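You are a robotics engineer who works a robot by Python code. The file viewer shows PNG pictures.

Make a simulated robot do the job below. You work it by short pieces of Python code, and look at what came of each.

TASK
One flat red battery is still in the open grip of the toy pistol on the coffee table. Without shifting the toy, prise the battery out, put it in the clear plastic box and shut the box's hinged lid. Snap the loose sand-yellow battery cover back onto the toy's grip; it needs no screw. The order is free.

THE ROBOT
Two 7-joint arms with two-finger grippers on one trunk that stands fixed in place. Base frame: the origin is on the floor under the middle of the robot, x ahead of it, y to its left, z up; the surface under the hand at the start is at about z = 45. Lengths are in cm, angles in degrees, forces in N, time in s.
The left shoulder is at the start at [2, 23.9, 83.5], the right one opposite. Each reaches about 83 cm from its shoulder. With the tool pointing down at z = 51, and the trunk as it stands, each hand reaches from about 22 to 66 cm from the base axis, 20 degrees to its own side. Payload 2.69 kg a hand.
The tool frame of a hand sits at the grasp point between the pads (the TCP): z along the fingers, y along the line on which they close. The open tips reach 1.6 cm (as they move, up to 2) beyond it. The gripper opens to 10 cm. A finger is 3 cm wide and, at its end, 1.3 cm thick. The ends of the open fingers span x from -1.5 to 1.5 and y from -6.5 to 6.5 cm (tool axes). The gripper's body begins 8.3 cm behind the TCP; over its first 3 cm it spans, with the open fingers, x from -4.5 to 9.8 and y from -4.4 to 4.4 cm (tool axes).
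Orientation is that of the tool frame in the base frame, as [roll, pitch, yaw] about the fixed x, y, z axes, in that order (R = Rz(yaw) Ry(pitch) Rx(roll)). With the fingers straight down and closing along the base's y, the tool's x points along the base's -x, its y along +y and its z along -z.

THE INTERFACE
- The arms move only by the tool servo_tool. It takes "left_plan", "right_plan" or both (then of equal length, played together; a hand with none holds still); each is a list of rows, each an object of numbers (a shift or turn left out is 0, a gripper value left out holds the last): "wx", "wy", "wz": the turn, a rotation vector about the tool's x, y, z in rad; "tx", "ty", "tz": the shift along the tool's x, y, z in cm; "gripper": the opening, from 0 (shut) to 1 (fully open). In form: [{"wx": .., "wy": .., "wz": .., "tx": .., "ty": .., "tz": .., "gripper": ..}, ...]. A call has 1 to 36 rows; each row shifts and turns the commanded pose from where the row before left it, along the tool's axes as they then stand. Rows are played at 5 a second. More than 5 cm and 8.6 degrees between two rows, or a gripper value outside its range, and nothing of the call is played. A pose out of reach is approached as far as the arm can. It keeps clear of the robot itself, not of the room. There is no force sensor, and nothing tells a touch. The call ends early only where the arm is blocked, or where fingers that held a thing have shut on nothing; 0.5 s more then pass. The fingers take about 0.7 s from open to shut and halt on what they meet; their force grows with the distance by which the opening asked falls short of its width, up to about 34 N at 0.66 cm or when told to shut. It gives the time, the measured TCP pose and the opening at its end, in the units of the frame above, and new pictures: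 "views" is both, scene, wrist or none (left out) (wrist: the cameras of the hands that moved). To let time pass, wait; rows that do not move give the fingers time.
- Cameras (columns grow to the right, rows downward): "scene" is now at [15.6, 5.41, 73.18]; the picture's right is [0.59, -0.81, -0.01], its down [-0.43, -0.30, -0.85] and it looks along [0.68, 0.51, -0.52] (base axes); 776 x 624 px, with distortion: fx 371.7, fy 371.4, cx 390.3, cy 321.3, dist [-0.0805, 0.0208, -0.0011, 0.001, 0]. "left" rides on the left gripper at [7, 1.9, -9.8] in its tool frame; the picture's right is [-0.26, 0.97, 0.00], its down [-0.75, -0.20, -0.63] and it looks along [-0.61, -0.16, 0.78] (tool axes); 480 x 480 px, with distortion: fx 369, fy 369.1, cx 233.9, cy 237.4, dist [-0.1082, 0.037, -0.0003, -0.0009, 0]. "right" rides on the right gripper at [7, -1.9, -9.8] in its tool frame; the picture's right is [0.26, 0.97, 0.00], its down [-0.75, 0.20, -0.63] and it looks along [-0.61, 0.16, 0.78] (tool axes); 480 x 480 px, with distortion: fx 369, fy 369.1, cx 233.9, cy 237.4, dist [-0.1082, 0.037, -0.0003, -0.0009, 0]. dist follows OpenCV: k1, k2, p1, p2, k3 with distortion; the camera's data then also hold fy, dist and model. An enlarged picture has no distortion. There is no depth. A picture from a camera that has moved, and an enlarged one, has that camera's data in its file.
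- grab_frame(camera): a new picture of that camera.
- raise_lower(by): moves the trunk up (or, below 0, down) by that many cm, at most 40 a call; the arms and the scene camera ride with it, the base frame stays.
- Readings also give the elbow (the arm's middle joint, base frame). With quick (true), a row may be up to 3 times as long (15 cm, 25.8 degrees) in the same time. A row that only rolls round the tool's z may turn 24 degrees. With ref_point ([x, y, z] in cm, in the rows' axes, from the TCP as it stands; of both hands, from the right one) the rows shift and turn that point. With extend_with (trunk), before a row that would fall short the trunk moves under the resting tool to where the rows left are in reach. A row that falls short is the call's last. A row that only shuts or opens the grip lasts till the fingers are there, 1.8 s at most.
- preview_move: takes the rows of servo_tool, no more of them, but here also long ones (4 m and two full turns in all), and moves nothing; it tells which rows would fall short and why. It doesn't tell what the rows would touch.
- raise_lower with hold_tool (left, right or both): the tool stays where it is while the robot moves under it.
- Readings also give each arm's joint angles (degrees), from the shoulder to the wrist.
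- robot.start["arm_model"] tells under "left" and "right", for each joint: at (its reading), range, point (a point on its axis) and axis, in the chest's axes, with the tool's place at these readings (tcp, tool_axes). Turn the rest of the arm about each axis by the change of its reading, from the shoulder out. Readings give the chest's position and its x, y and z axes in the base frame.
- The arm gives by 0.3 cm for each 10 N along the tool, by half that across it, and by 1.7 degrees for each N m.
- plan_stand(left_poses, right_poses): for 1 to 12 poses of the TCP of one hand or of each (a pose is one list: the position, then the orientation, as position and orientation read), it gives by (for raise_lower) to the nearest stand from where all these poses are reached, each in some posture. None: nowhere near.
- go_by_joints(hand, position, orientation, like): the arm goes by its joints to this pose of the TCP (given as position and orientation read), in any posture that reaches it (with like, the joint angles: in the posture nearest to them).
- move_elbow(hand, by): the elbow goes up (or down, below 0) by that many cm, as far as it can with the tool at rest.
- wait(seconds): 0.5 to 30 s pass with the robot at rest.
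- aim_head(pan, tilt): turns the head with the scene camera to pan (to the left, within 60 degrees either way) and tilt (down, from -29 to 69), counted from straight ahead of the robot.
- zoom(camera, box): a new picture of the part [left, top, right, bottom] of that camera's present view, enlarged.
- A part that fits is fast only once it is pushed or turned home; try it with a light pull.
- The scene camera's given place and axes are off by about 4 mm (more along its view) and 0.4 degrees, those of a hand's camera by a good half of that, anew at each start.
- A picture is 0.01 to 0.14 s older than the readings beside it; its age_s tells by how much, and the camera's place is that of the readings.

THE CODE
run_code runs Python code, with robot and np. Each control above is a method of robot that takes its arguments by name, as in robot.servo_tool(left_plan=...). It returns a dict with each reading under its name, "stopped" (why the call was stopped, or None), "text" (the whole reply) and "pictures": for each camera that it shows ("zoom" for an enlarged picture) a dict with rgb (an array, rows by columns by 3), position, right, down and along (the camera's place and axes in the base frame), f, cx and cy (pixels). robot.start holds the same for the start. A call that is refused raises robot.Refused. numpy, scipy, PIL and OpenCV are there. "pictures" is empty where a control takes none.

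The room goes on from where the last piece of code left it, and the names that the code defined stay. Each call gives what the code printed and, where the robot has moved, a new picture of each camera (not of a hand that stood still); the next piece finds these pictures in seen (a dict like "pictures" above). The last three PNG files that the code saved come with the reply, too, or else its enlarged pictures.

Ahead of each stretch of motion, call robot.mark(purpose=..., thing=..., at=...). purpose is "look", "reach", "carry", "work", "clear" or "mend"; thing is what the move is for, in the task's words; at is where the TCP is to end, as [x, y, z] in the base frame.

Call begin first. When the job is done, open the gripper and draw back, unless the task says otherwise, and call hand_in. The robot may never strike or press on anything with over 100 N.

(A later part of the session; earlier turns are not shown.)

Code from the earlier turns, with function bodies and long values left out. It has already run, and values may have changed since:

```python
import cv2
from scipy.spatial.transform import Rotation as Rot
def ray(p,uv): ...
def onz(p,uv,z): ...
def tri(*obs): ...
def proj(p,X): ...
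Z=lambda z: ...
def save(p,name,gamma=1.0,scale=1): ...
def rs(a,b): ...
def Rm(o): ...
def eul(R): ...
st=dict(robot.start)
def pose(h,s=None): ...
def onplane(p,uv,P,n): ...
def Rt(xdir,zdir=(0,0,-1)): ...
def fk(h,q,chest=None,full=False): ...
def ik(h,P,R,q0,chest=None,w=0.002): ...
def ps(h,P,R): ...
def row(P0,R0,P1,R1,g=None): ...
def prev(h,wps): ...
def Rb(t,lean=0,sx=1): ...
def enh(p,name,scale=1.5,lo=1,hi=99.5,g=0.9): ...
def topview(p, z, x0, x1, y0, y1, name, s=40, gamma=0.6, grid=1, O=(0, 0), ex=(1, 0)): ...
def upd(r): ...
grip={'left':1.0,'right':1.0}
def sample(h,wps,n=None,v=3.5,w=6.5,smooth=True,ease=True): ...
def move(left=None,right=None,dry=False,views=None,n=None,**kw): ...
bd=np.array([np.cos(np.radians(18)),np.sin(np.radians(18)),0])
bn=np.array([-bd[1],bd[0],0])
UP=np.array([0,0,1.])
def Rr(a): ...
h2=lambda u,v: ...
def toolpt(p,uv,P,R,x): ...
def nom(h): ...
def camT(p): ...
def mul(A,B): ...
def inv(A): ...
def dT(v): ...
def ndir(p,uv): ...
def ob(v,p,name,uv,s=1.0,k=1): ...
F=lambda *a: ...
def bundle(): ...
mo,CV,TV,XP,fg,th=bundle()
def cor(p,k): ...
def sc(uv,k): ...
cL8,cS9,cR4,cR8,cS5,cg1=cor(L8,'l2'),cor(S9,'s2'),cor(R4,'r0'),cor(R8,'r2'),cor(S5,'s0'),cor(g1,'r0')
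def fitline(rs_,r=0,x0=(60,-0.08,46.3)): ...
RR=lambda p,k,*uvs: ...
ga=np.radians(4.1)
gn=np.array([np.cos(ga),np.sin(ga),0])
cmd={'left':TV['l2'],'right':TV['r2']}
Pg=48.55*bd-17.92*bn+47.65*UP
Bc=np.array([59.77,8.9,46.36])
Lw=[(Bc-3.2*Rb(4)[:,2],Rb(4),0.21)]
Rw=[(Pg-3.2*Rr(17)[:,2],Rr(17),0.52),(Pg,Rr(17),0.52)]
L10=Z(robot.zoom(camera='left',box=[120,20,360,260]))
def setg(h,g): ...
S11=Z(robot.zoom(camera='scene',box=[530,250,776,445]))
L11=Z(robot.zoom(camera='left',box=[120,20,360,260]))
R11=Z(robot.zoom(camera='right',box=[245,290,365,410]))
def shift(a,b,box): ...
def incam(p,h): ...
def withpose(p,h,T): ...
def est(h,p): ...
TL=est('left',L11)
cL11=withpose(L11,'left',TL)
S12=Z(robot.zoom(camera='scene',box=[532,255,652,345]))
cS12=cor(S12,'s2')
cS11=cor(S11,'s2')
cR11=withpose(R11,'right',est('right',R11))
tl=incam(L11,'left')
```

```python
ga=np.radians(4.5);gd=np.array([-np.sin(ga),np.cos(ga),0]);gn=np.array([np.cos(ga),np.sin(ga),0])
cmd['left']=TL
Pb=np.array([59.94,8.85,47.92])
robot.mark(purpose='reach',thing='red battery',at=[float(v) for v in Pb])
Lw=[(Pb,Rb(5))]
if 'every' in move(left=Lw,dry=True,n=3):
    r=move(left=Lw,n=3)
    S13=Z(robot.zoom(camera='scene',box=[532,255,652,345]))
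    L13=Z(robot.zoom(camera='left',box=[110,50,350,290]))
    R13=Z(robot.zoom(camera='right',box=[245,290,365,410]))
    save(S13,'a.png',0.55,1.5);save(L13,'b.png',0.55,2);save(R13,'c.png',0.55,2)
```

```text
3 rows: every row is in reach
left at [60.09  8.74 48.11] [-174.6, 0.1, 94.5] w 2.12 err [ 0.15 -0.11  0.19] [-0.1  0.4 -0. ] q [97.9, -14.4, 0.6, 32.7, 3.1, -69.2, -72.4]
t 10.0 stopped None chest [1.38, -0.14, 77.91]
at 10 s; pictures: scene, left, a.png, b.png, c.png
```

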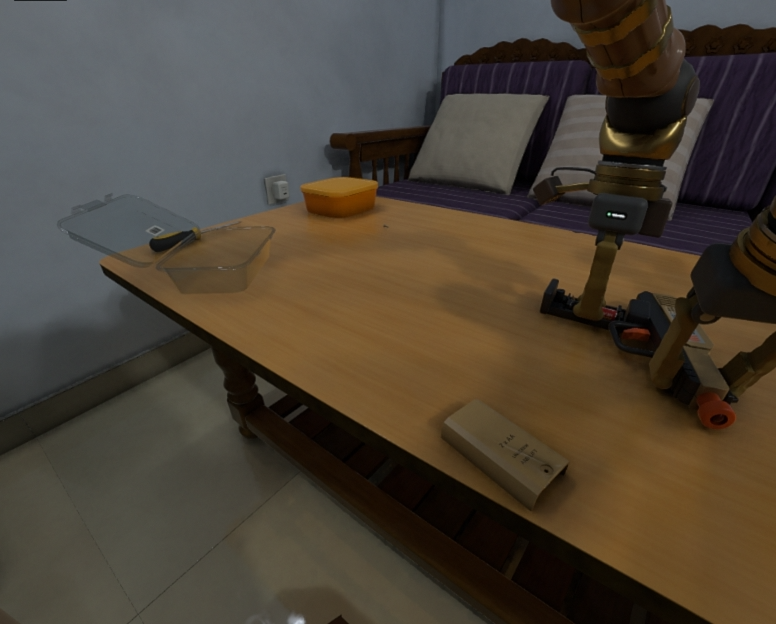

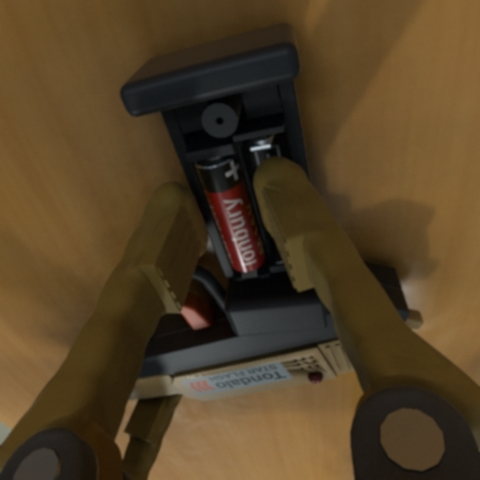

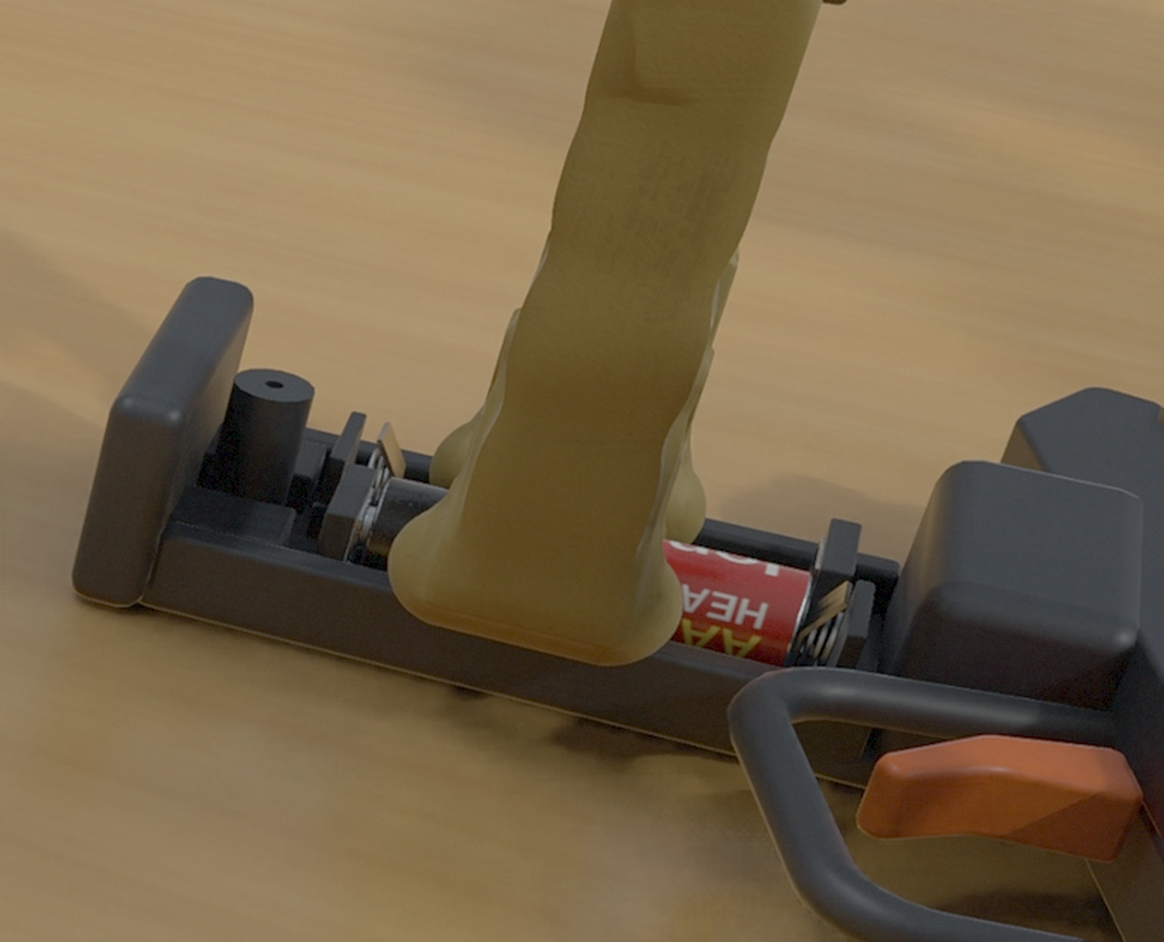

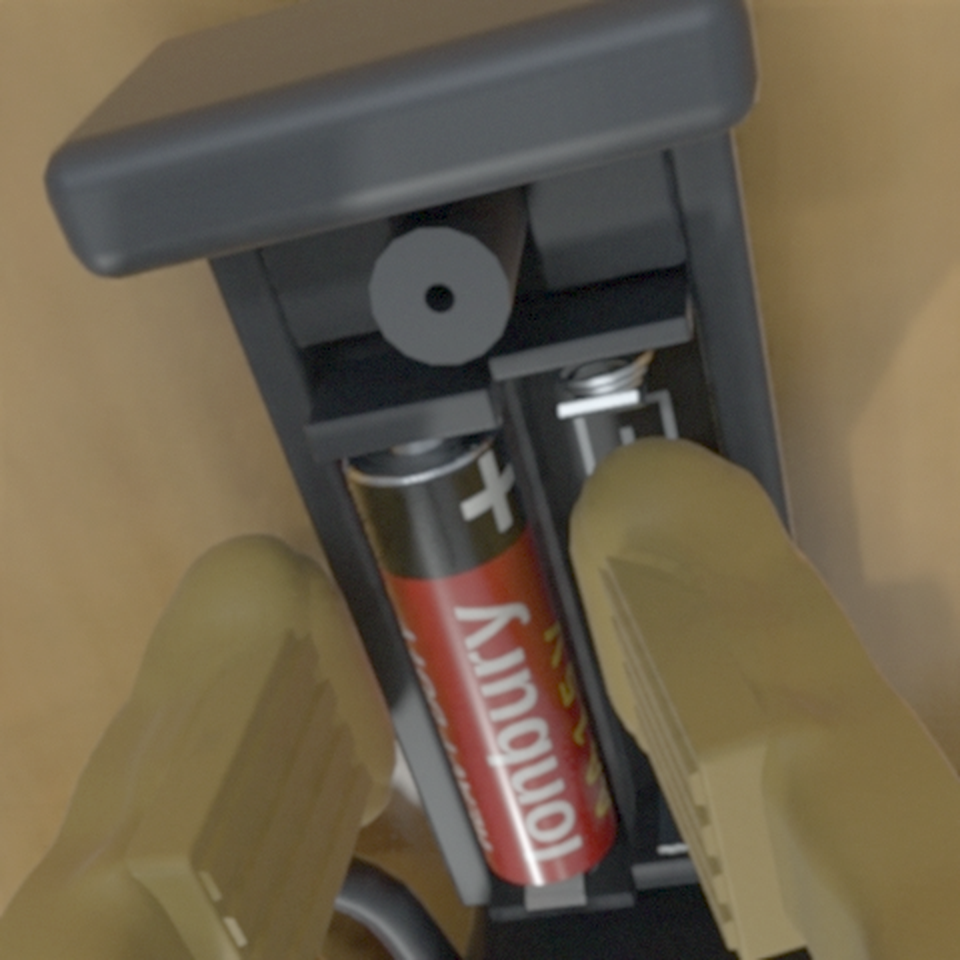

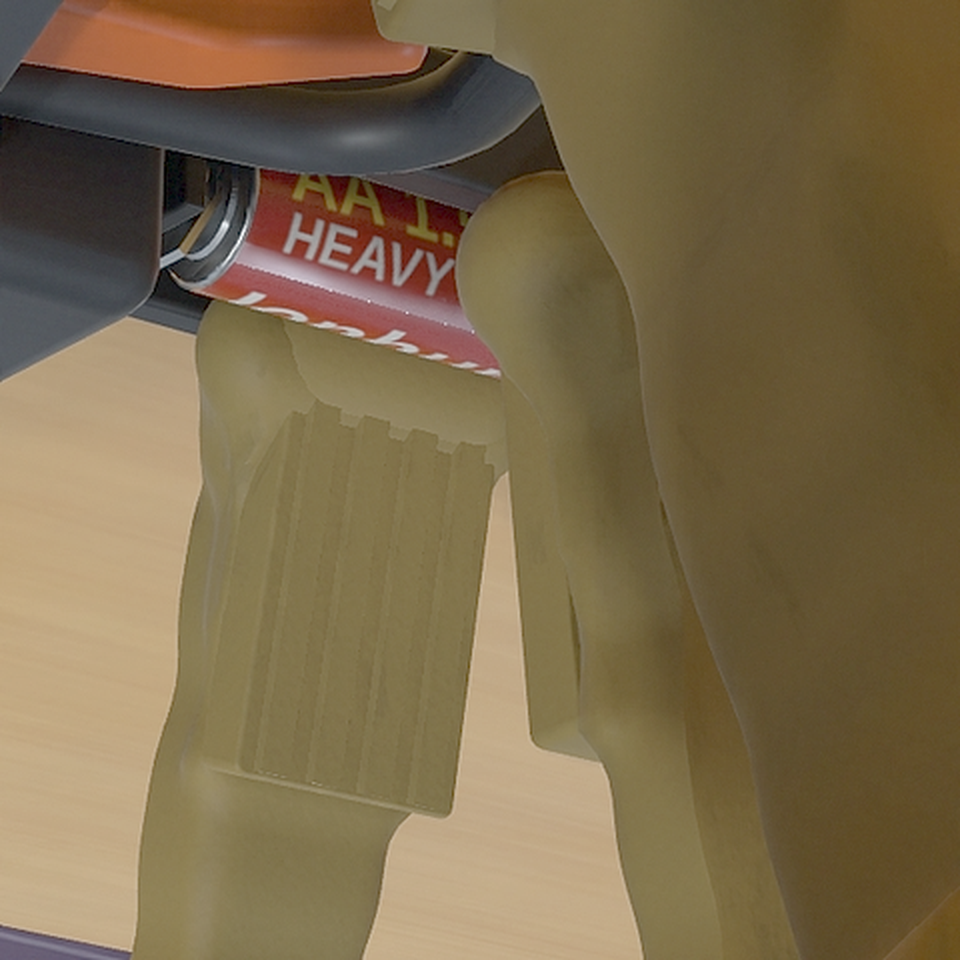

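```python
robot.mark(purpose='work',thing='red battery (pinch it and prise it out)',at=[59.9,8.6,49])
setg('left',0.0)
def look3(lb=[110,50,350,290]):
    S=Z(robot.zoom(camera='scene',box=[532,255,652,345]))
    L=Z(robot.zoom(camera='left',box=lb))
    R=Z(robot.zoom(camera='right',box=[245,290,365,410]))
    save(S,'a.png',0.55,1.5);save(L,'b.png',0.55,2);save(R,'c.png',0.55,2);return S,L,R
S14,L14,R14=look3()
print(est('left',L14)[0])
```

```text
left [60.11, 8.8, 48.35] [-175.0, -0.2, 94.5] w 0.0 None t 10.6
[60.14585711  8.74242114 48.42218535]
at 11 s; pictures: scene, left, a.png, b.png, c.png
```

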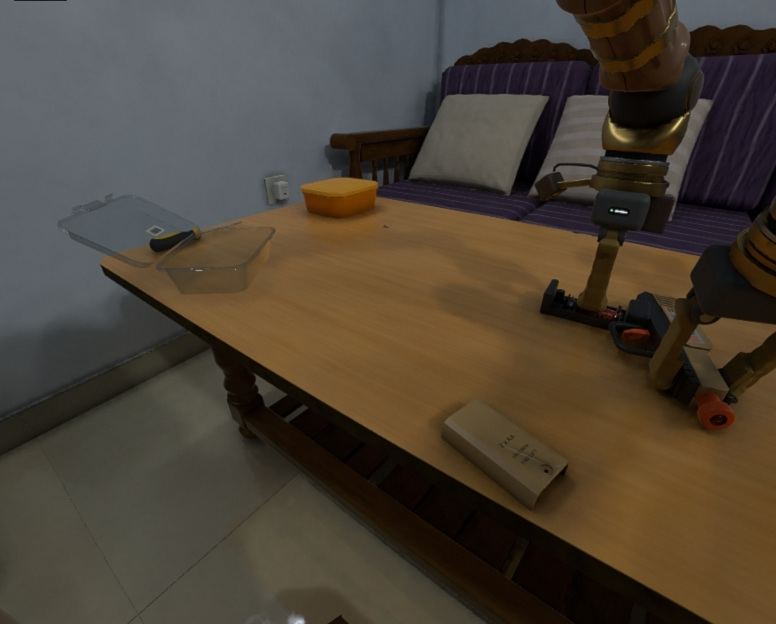

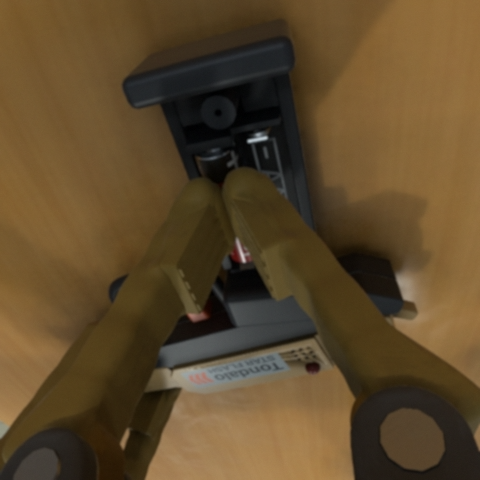

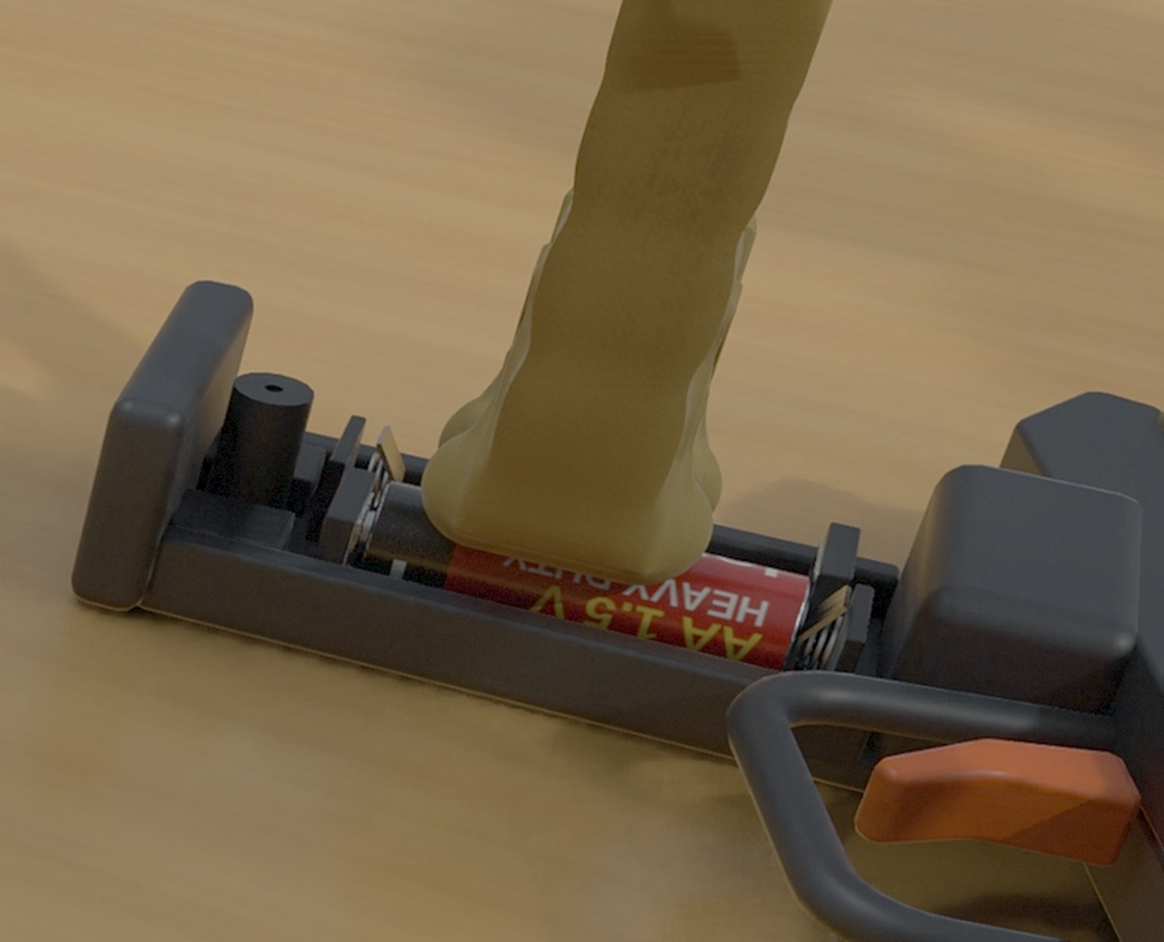

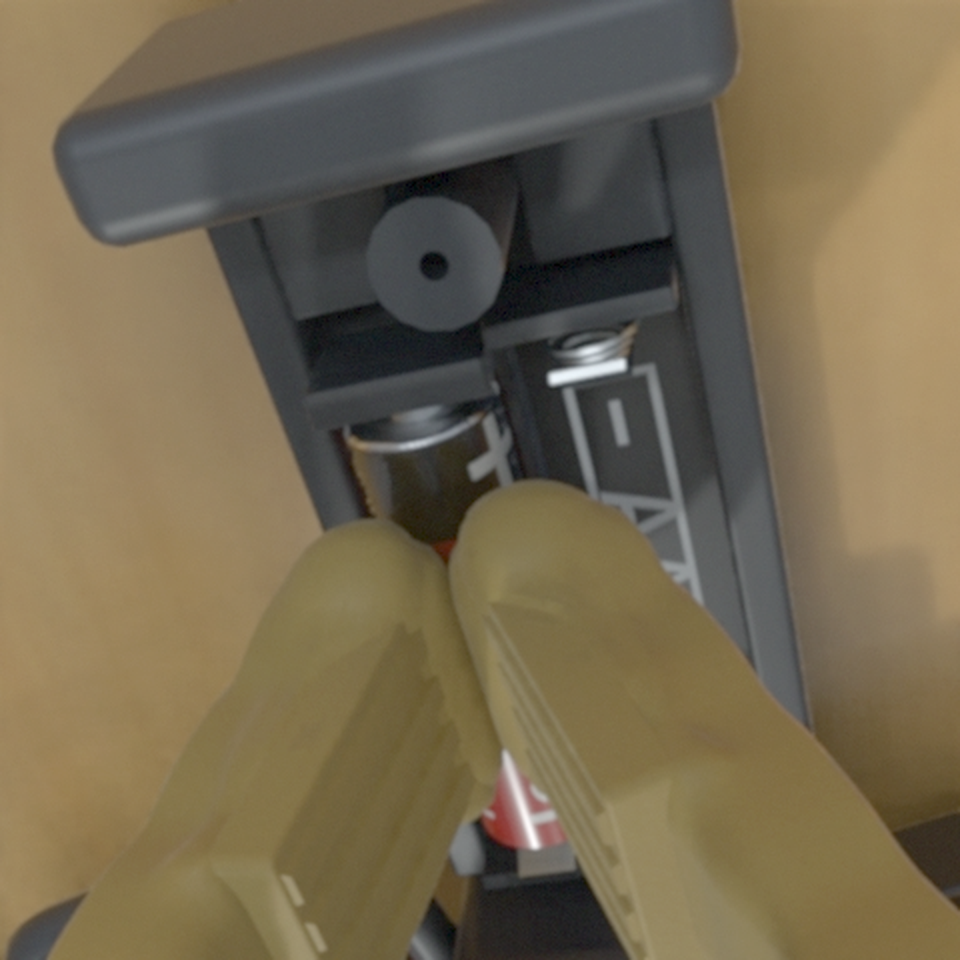

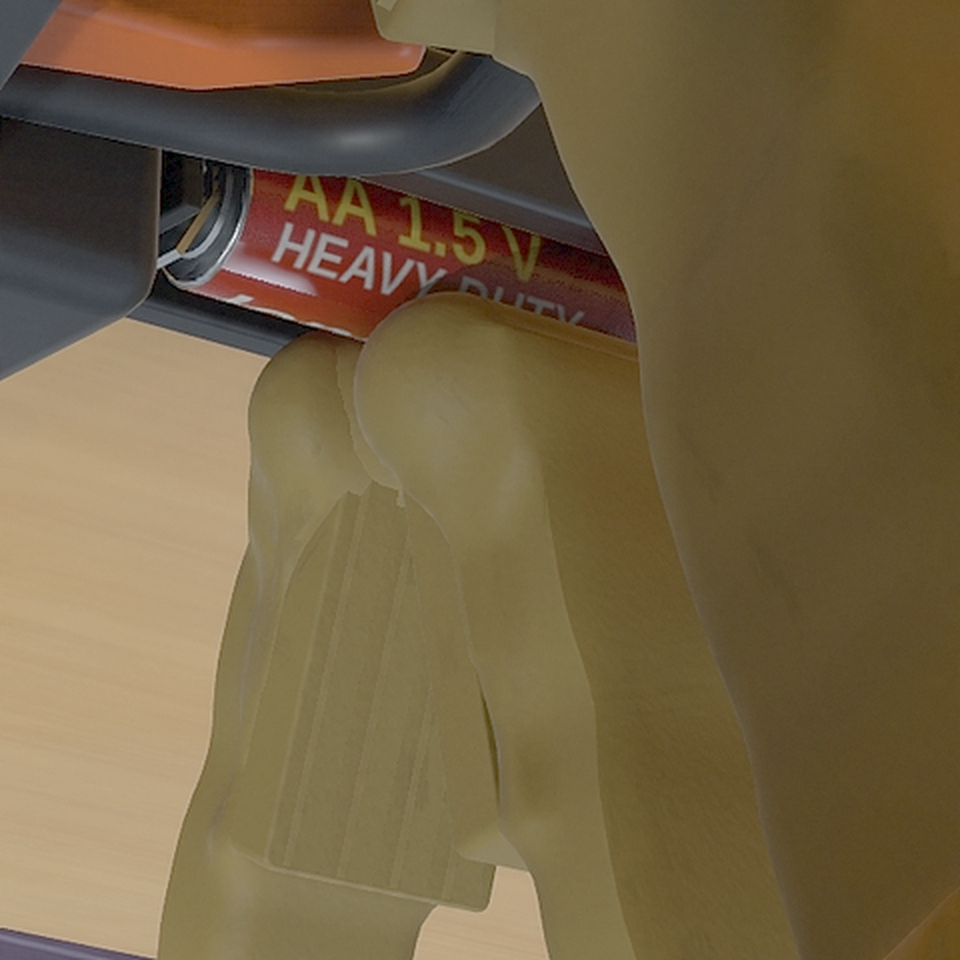

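```python
def Rc(tau,lam,psi=0):
    a=ga+np.radians(psi);n=np.array([np.cos(a),np.sin(a),0]);d=np.array([-np.sin(a),np.cos(a),0]);t=np.radians(tau);l=np.radians(lam)
    y=n*np.cos(t)-UP*np.sin(t);z0=-n*np.sin(t)-UP*np.cos(t)
    z=z0*np.cos(l)-d*np.sin(l)
    return np.stack([np.cross(y,z),y,z],1)
cs=np.array([0.92,0,1.14])
TL=est('left',L14);c=withpose(L14,'left',TL)
print('post',onz(c,h2(433,265),47.63).round(2),'ramp',onz(c,h2(550,383),46.9).round(2),onz(c,h2(627,370),46.9).round(2),'wall',onz(c,h2(700,360),46.2).round(2),onz(c,h2(330,430),46.2).round(2))
M=np.array([59.8,9.7,46.55])
for psi in(0,4,8):
  for lam in(15,20,25,30,35):
    R=Rc(12.5,lam,psi);P=M-R@cs
    wr=P-21*R[:,2];print(psi,lam,np.linalg.norm(wr-[1.9,23.9,78]).round(2),end=' ')
    move(left=[(cmd['left'][0]+[0,0,1.5],cmd['left'][1]),(P+[0.2,0,1.3],R),(P,R)],dry=True,v=1,w=5)
```

```text
post [60.45 12.5  47.63] ramp [61.06 11.12 46.9 ] [61.7  11.14 46.9 ] wall [62.28 10.82 46.2 ] [58.9  10.62 46.2 ]
0 15 63.68 7 rows: every row is in reach
0 20 63.28 8 rows: left hand would fall short: row 6 (row 6: the arm is stretched; short by 0.2 cm and 5.0 degrees; no clear posture reaches the last pose from here; it does with the tool turned by [2.0, -14.0, 5.0] degrees about the base axes; with extend_with the robot looks for a place from which the rows are in reach)
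0 25 62.93 9 rows: left hand would fall short: row 8 (row 8: the arm is stretched; short by 0.5 cm and 1.0 degrees; no clear posture reaches the last pose from here; it does with the tool turned by [2.0, -13.0, 6.0] degrees about the base axes; with extend_with the robot looks for a place from which the rows are in reach)
0 30 62.65 9 rows: every row is in reach
0 35 62.44 10 rows: every row is in reach
4 15 63.28 7 rows: left hand would fall short: row 5 (row 5: the arm is stretched; short by 0.3 cm and 5.0 degrees; no clear posture reaches the last pose from here; it does with the tool turned by [3.0, -14.0, 4.0] degrees about the base axes; with extend_with the robot looks for a place from which the rows are in reach)
4 20 62.76 8 rows: every row is in reach
4 25 62.3 9 rows: every row is in reach
4 30 61.91 10 rows: every row is in reach
4 35 61.59 11 rows: every row is in reach
8 15 62.86 7 rows: every row is in reach
8 20 62.22 8 rows: every row is in reach
8 25 61.66 9 rows: every row is in reach
8 30 61.16 10 rows: every row is in reach
8 35 60.74 11 rows: every row is in reach
at 11 s; pictures: scene
```

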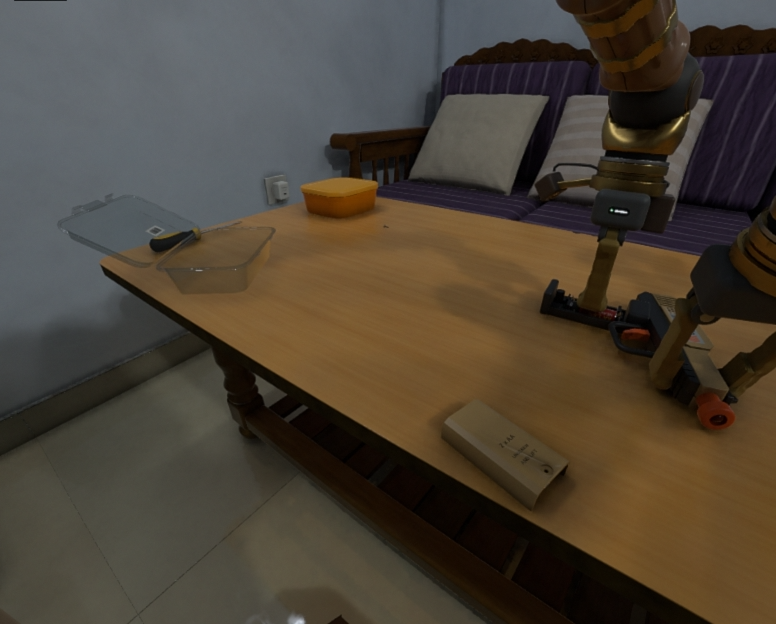

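```python
def avg(cam,box,n=6):
    ps_=[Z(robot.zoom(camera=cam,box=box)) for i in range(n)]
    p=dict(ps_[0]);p['rgb']=np.mean([q['rgb'] for q in ps_],0);return p
A1=avg('left',[205,110,305,210],8)
enh(A1,'a.png',2,0.5,80,0.7)
q=dict(L13);q['rgb']=L13['rgb'][160:470,190:420];enh(q,'b.png',3,0.5,70,0.7)
q=dict(L11);q['rgb']=L11['rgb'][180:480,150:380];enh(q,'c.png',3,0.5,70,0.7)
```

```text
at 11 s; pictures: a.png, b.png, c.png
```

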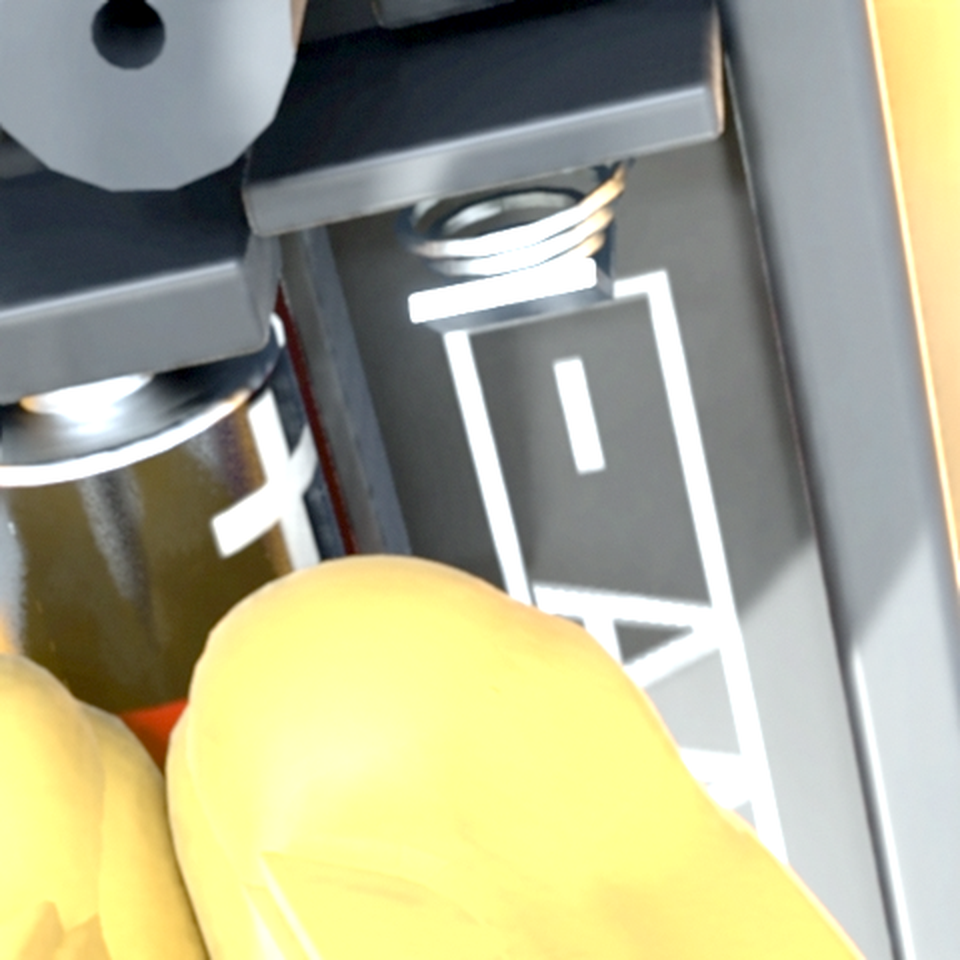

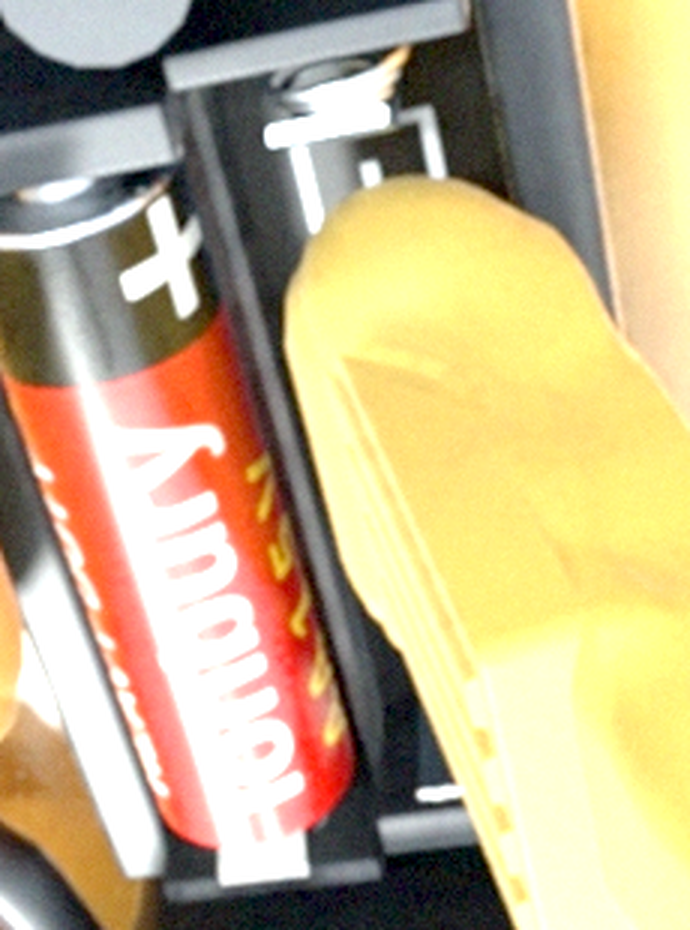

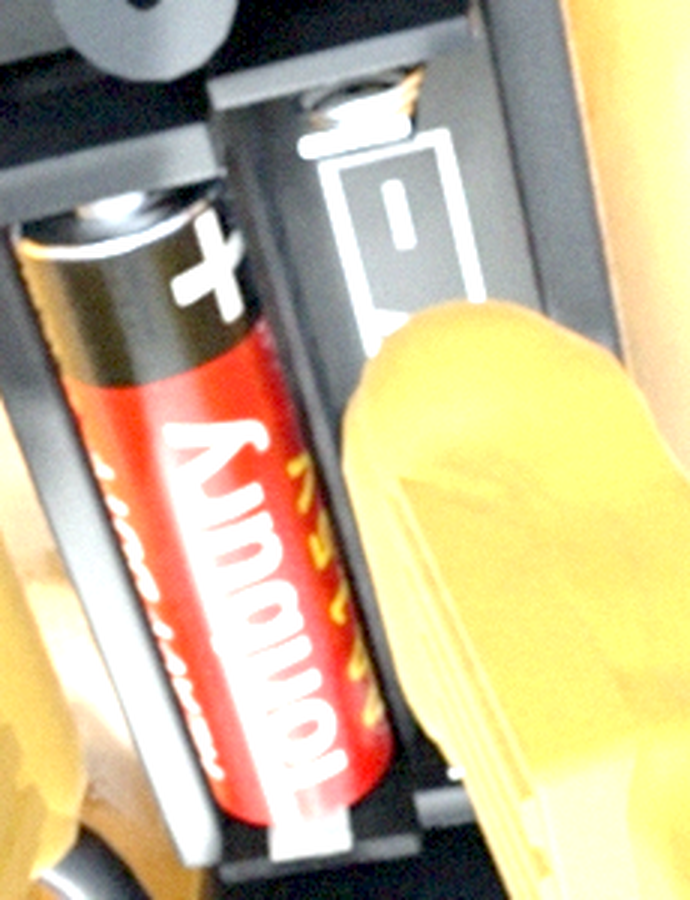

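```python
Rp=Rc(11,24,3);M=np.array([59.82,9.7,46.6]);Pp=M-Rp@cs
robot.mark(purpose='mend',thing='red battery (grip anew, deeper)',at=[float(v) for v in Pp.round(1)])
Lw=[(cmd['left'][0]+[0,0.2,1.4],Rc(5.5,3,0.5),0.0),(Pp+[0,-0.1,1.5],Rc(9,17,2),0.175),(Pp+[0,0,1.1],Rp,0.175)]
if 'every' in move(left=Lw,dry=True,v=1.4,w=5.5):
    r=move(left=Lw,v=1.4,w=5.5)
    S15,L15,R15=look3()
    TL=est('left',L15);print(TL[0].round(2),eul(TL[1]).round(1),eul(Rp).round(1))
```

```text
6 rows: every row is in reach
left at [60.06  9.32 49.28] [-168.1, 23.5, 102.1] w 1.75 err [-0.08 -0.04  0.19] [ 0.1 -0.1 -0.2] q [99.4, -1.4, 13.1, 39.0, 14.1, -65.9, -82.9]
t 12.5 stopped None chest [1.38, -0.14, 77.91]
[60.15  9.29 49.16] [-168.1   23.5  102.2] [-168.    23.5  102.4]
at 13 s; pictures: scene, left, a.png, b.png, c.png
```

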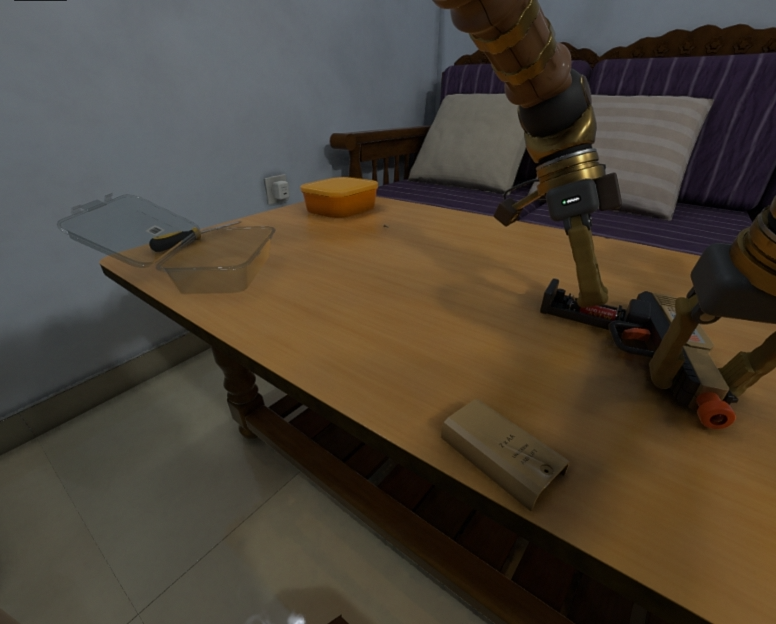

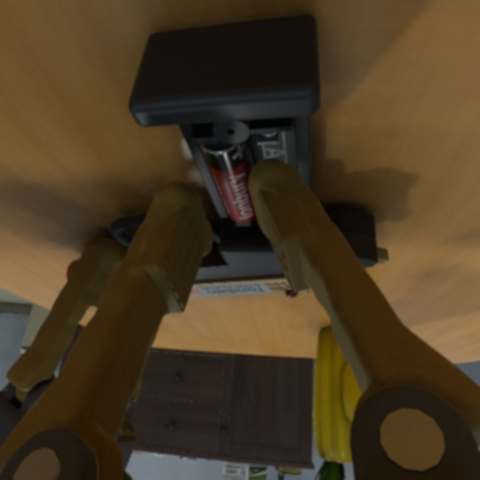

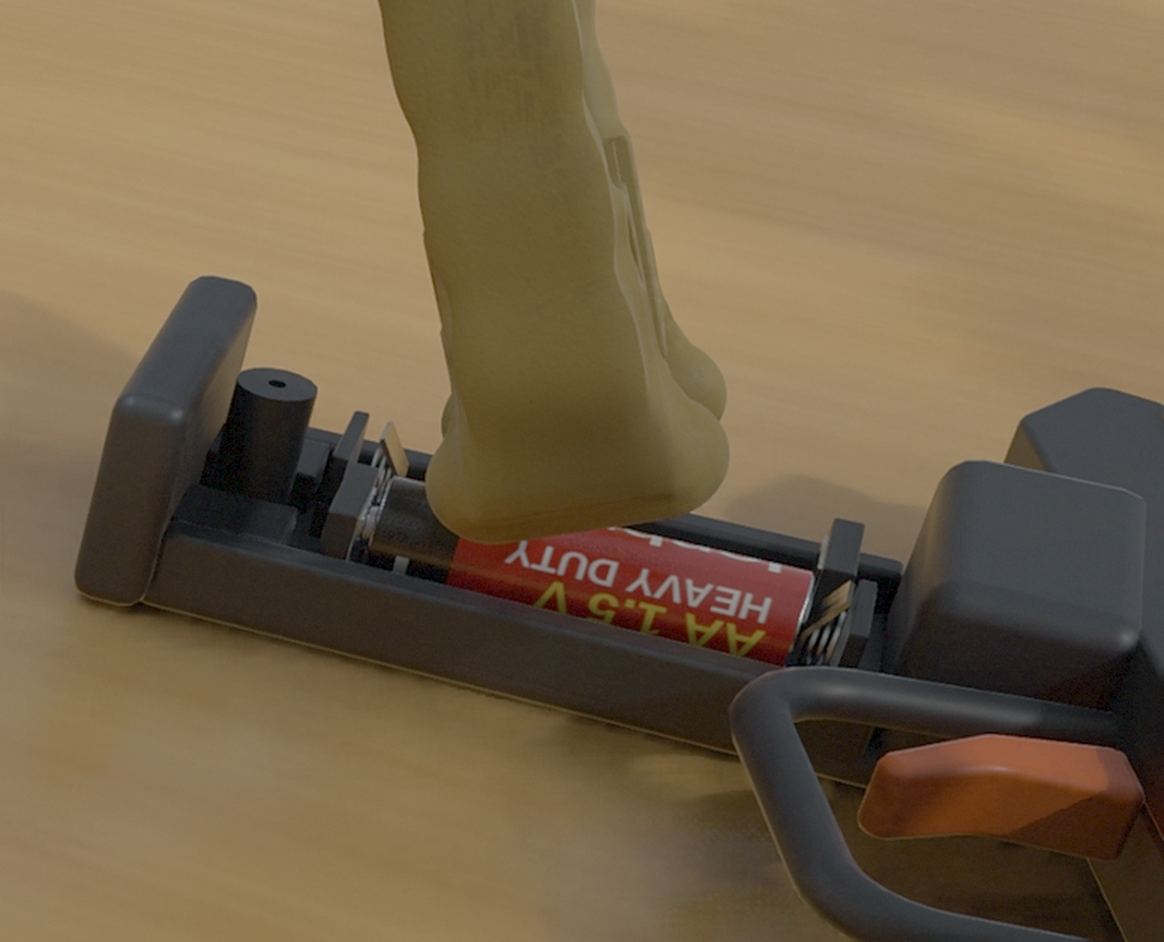

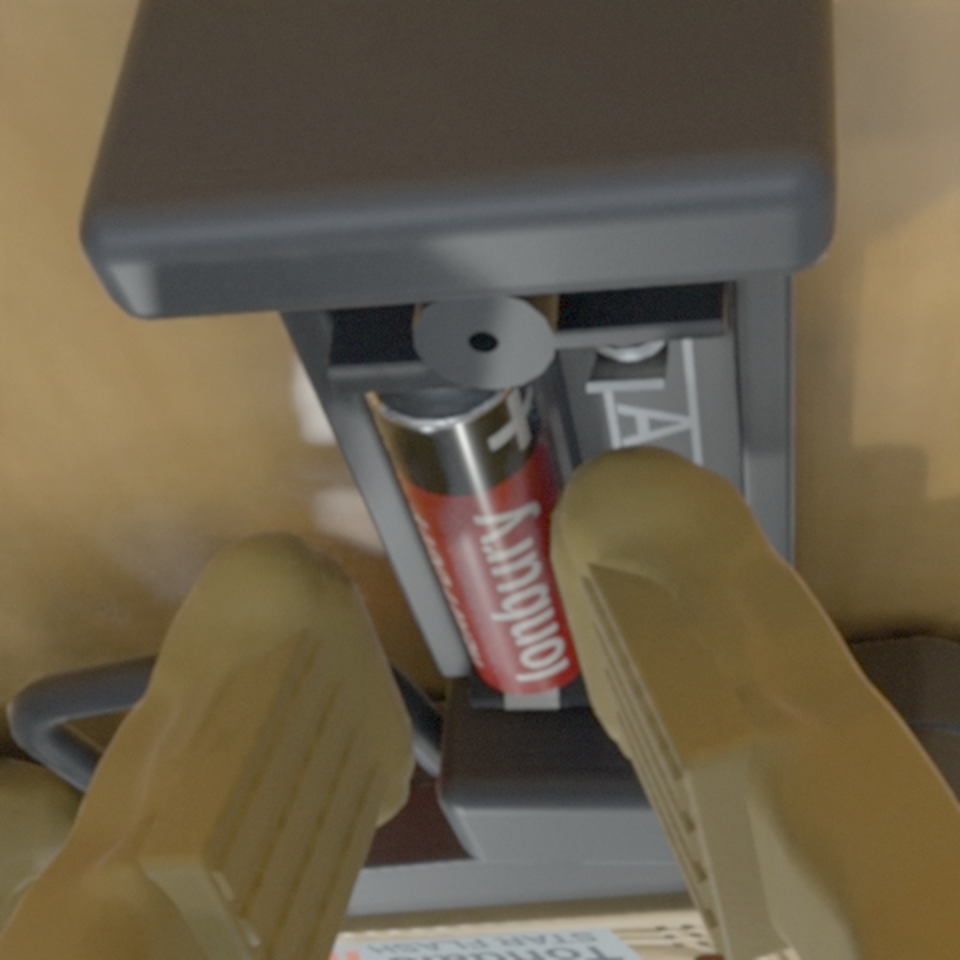

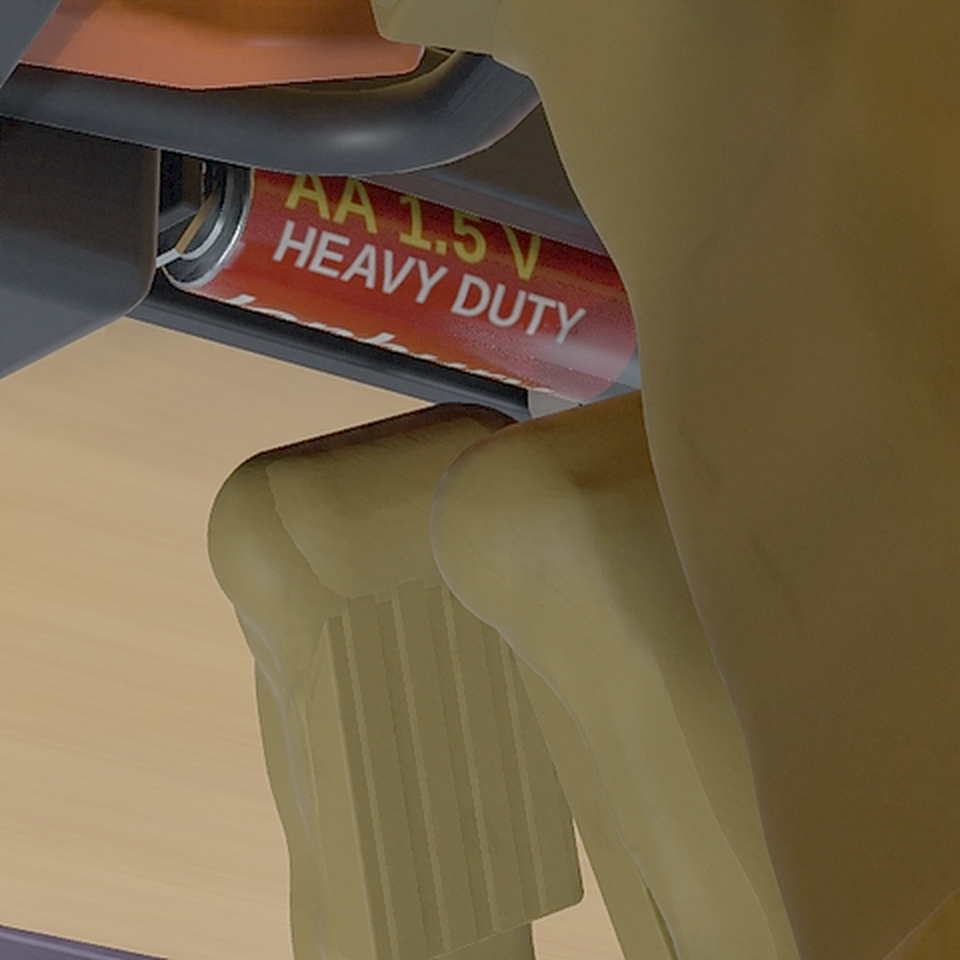

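```python
c=withpose(L15,'left',TL);print(c['position'])
cS=cor(S15,'s2');print('post S',onz(cS,sc((277,383),1.5),47.67).round(2),'S12',onz(cS12,sc((271,385),1.5),47.67).round(2),'S9',onz(cS9,sc((262,547),1.5),47.67).round(2))
print('post',onz(c,h2(483,341),47.67).round(2),onplane(c,h2(483,341),[0,12.5,0],[0,1,0]).round(2))
for k,uv,z in[('bat near',(378,425),46.4),('bat near',(470,655),46.4),('bat far',(547,450),46.3),('near wall out',(310,370),46.2),('near wall out',(437,660),46.2),('far in',(737,300),46.22),('far in',(742,480),46.22),('far out',(792,300),46.2),('far out',(793,540),46.2)]:
    print(k,onz(c,h2(*uv),z).round(2))
Mn=TL[0]+TL[1]@cs;print('M',Mn.round(2))
for k,uv in[('far inner',(553,520)),('far low',(600,458)),('far low',(640,447)),('far low',(690,460)),('far outer',(738,490)),('near inner',(335,570)),('near low',(275,533)),('near outer',(205,570))]:
    print(k,onplane(c,h2(*uv),Mn,ray(c,h2(*uv))[1]).round(2))
cR=withpose(R15,'right',est('right',R15))
print('far lowest',onplane(cR,h2(470,405),Mn+1.55*TL[1][:,1],gn).round(2),'H',onplane(cR,h2(293,243),[59.52,6.4,0],gn).round(2))
print('near lowest',onplane(cS,sc((482,542),1.5),Mn-1.55*TL[1][:,1],gn).round(2))
```

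```text
[61.93236899 20.18363535 54.49570735]
post S [60.57 12.52 47.67] S12 [60.46 12.57 47.67] S9 [60.35 12.6  47.67]
post [60.43 12.46 47.67] [60.44 12.5  47.7 ]
bat near [59.06  9.93 46.4 ]
bat near [59.36  5.65 46.4 ]
bat far [60.56  9.42 46.3 ]
near wall out [58.51 10.45 46.2 ]
near wall out [58.87  5.15 46.2 ]
far in [62.24 11.26 46.22]
far in [62.38  8.84 46.22]
far out [62.67 11.23 46.2 ]
far out [62.94  7.8  46.2 ]
M [59.83  9.63 47.77]
far inner [60.71  9.81 47.35]
far low [61.12 10.15 46.94]
far low [61.46 10.23 46.89]
far low [61.89 10.2  47.  ]
far outer [62.3  10.1  47.24]
near inner [58.83  9.85 47.91]
near low [58.35 10.18 47.75]
near outer [57.81 10.22 48.16]
far lowest [61.34  9.85 46.73] H [59.52  6.4  46.73]
near lowest [58.33  9.39 47.29]
at 13 s; pictures: none, as the robot has not moved
```

```python
Lw=[(cmd['left'][0]+[0,0.05,-1.25],Rp)]
r=move(left=Lw,n=3)
S16,L16,R16=look3();print(est('left',L16)[0].round(2))
setg('left',0.095)
S17,L17,R17=look3();print(est('left',L17)[0].round(2))
```

```text
left at [60.17  9.49 48.02] [-168.0, 23.6, 102.1] w 1.68 err [0.03 0.08 0.18] [-0.1 -0.  -0.3] q [97.5, -1.5, 13.1, 37.4, 14.1, -65.7, -83.3]
t 13.7 stopped None chest [1.37, -0.14, 77.91]
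[60.19  9.47 47.99]
left [60.17, 9.43, 47.98] [-168.0, 23.6, 102.0] w 1.28 None t 14.2
[60.23  9.41 48.04]
at 14 s; pictures: scene, left, a.png, b.png, c.png
```

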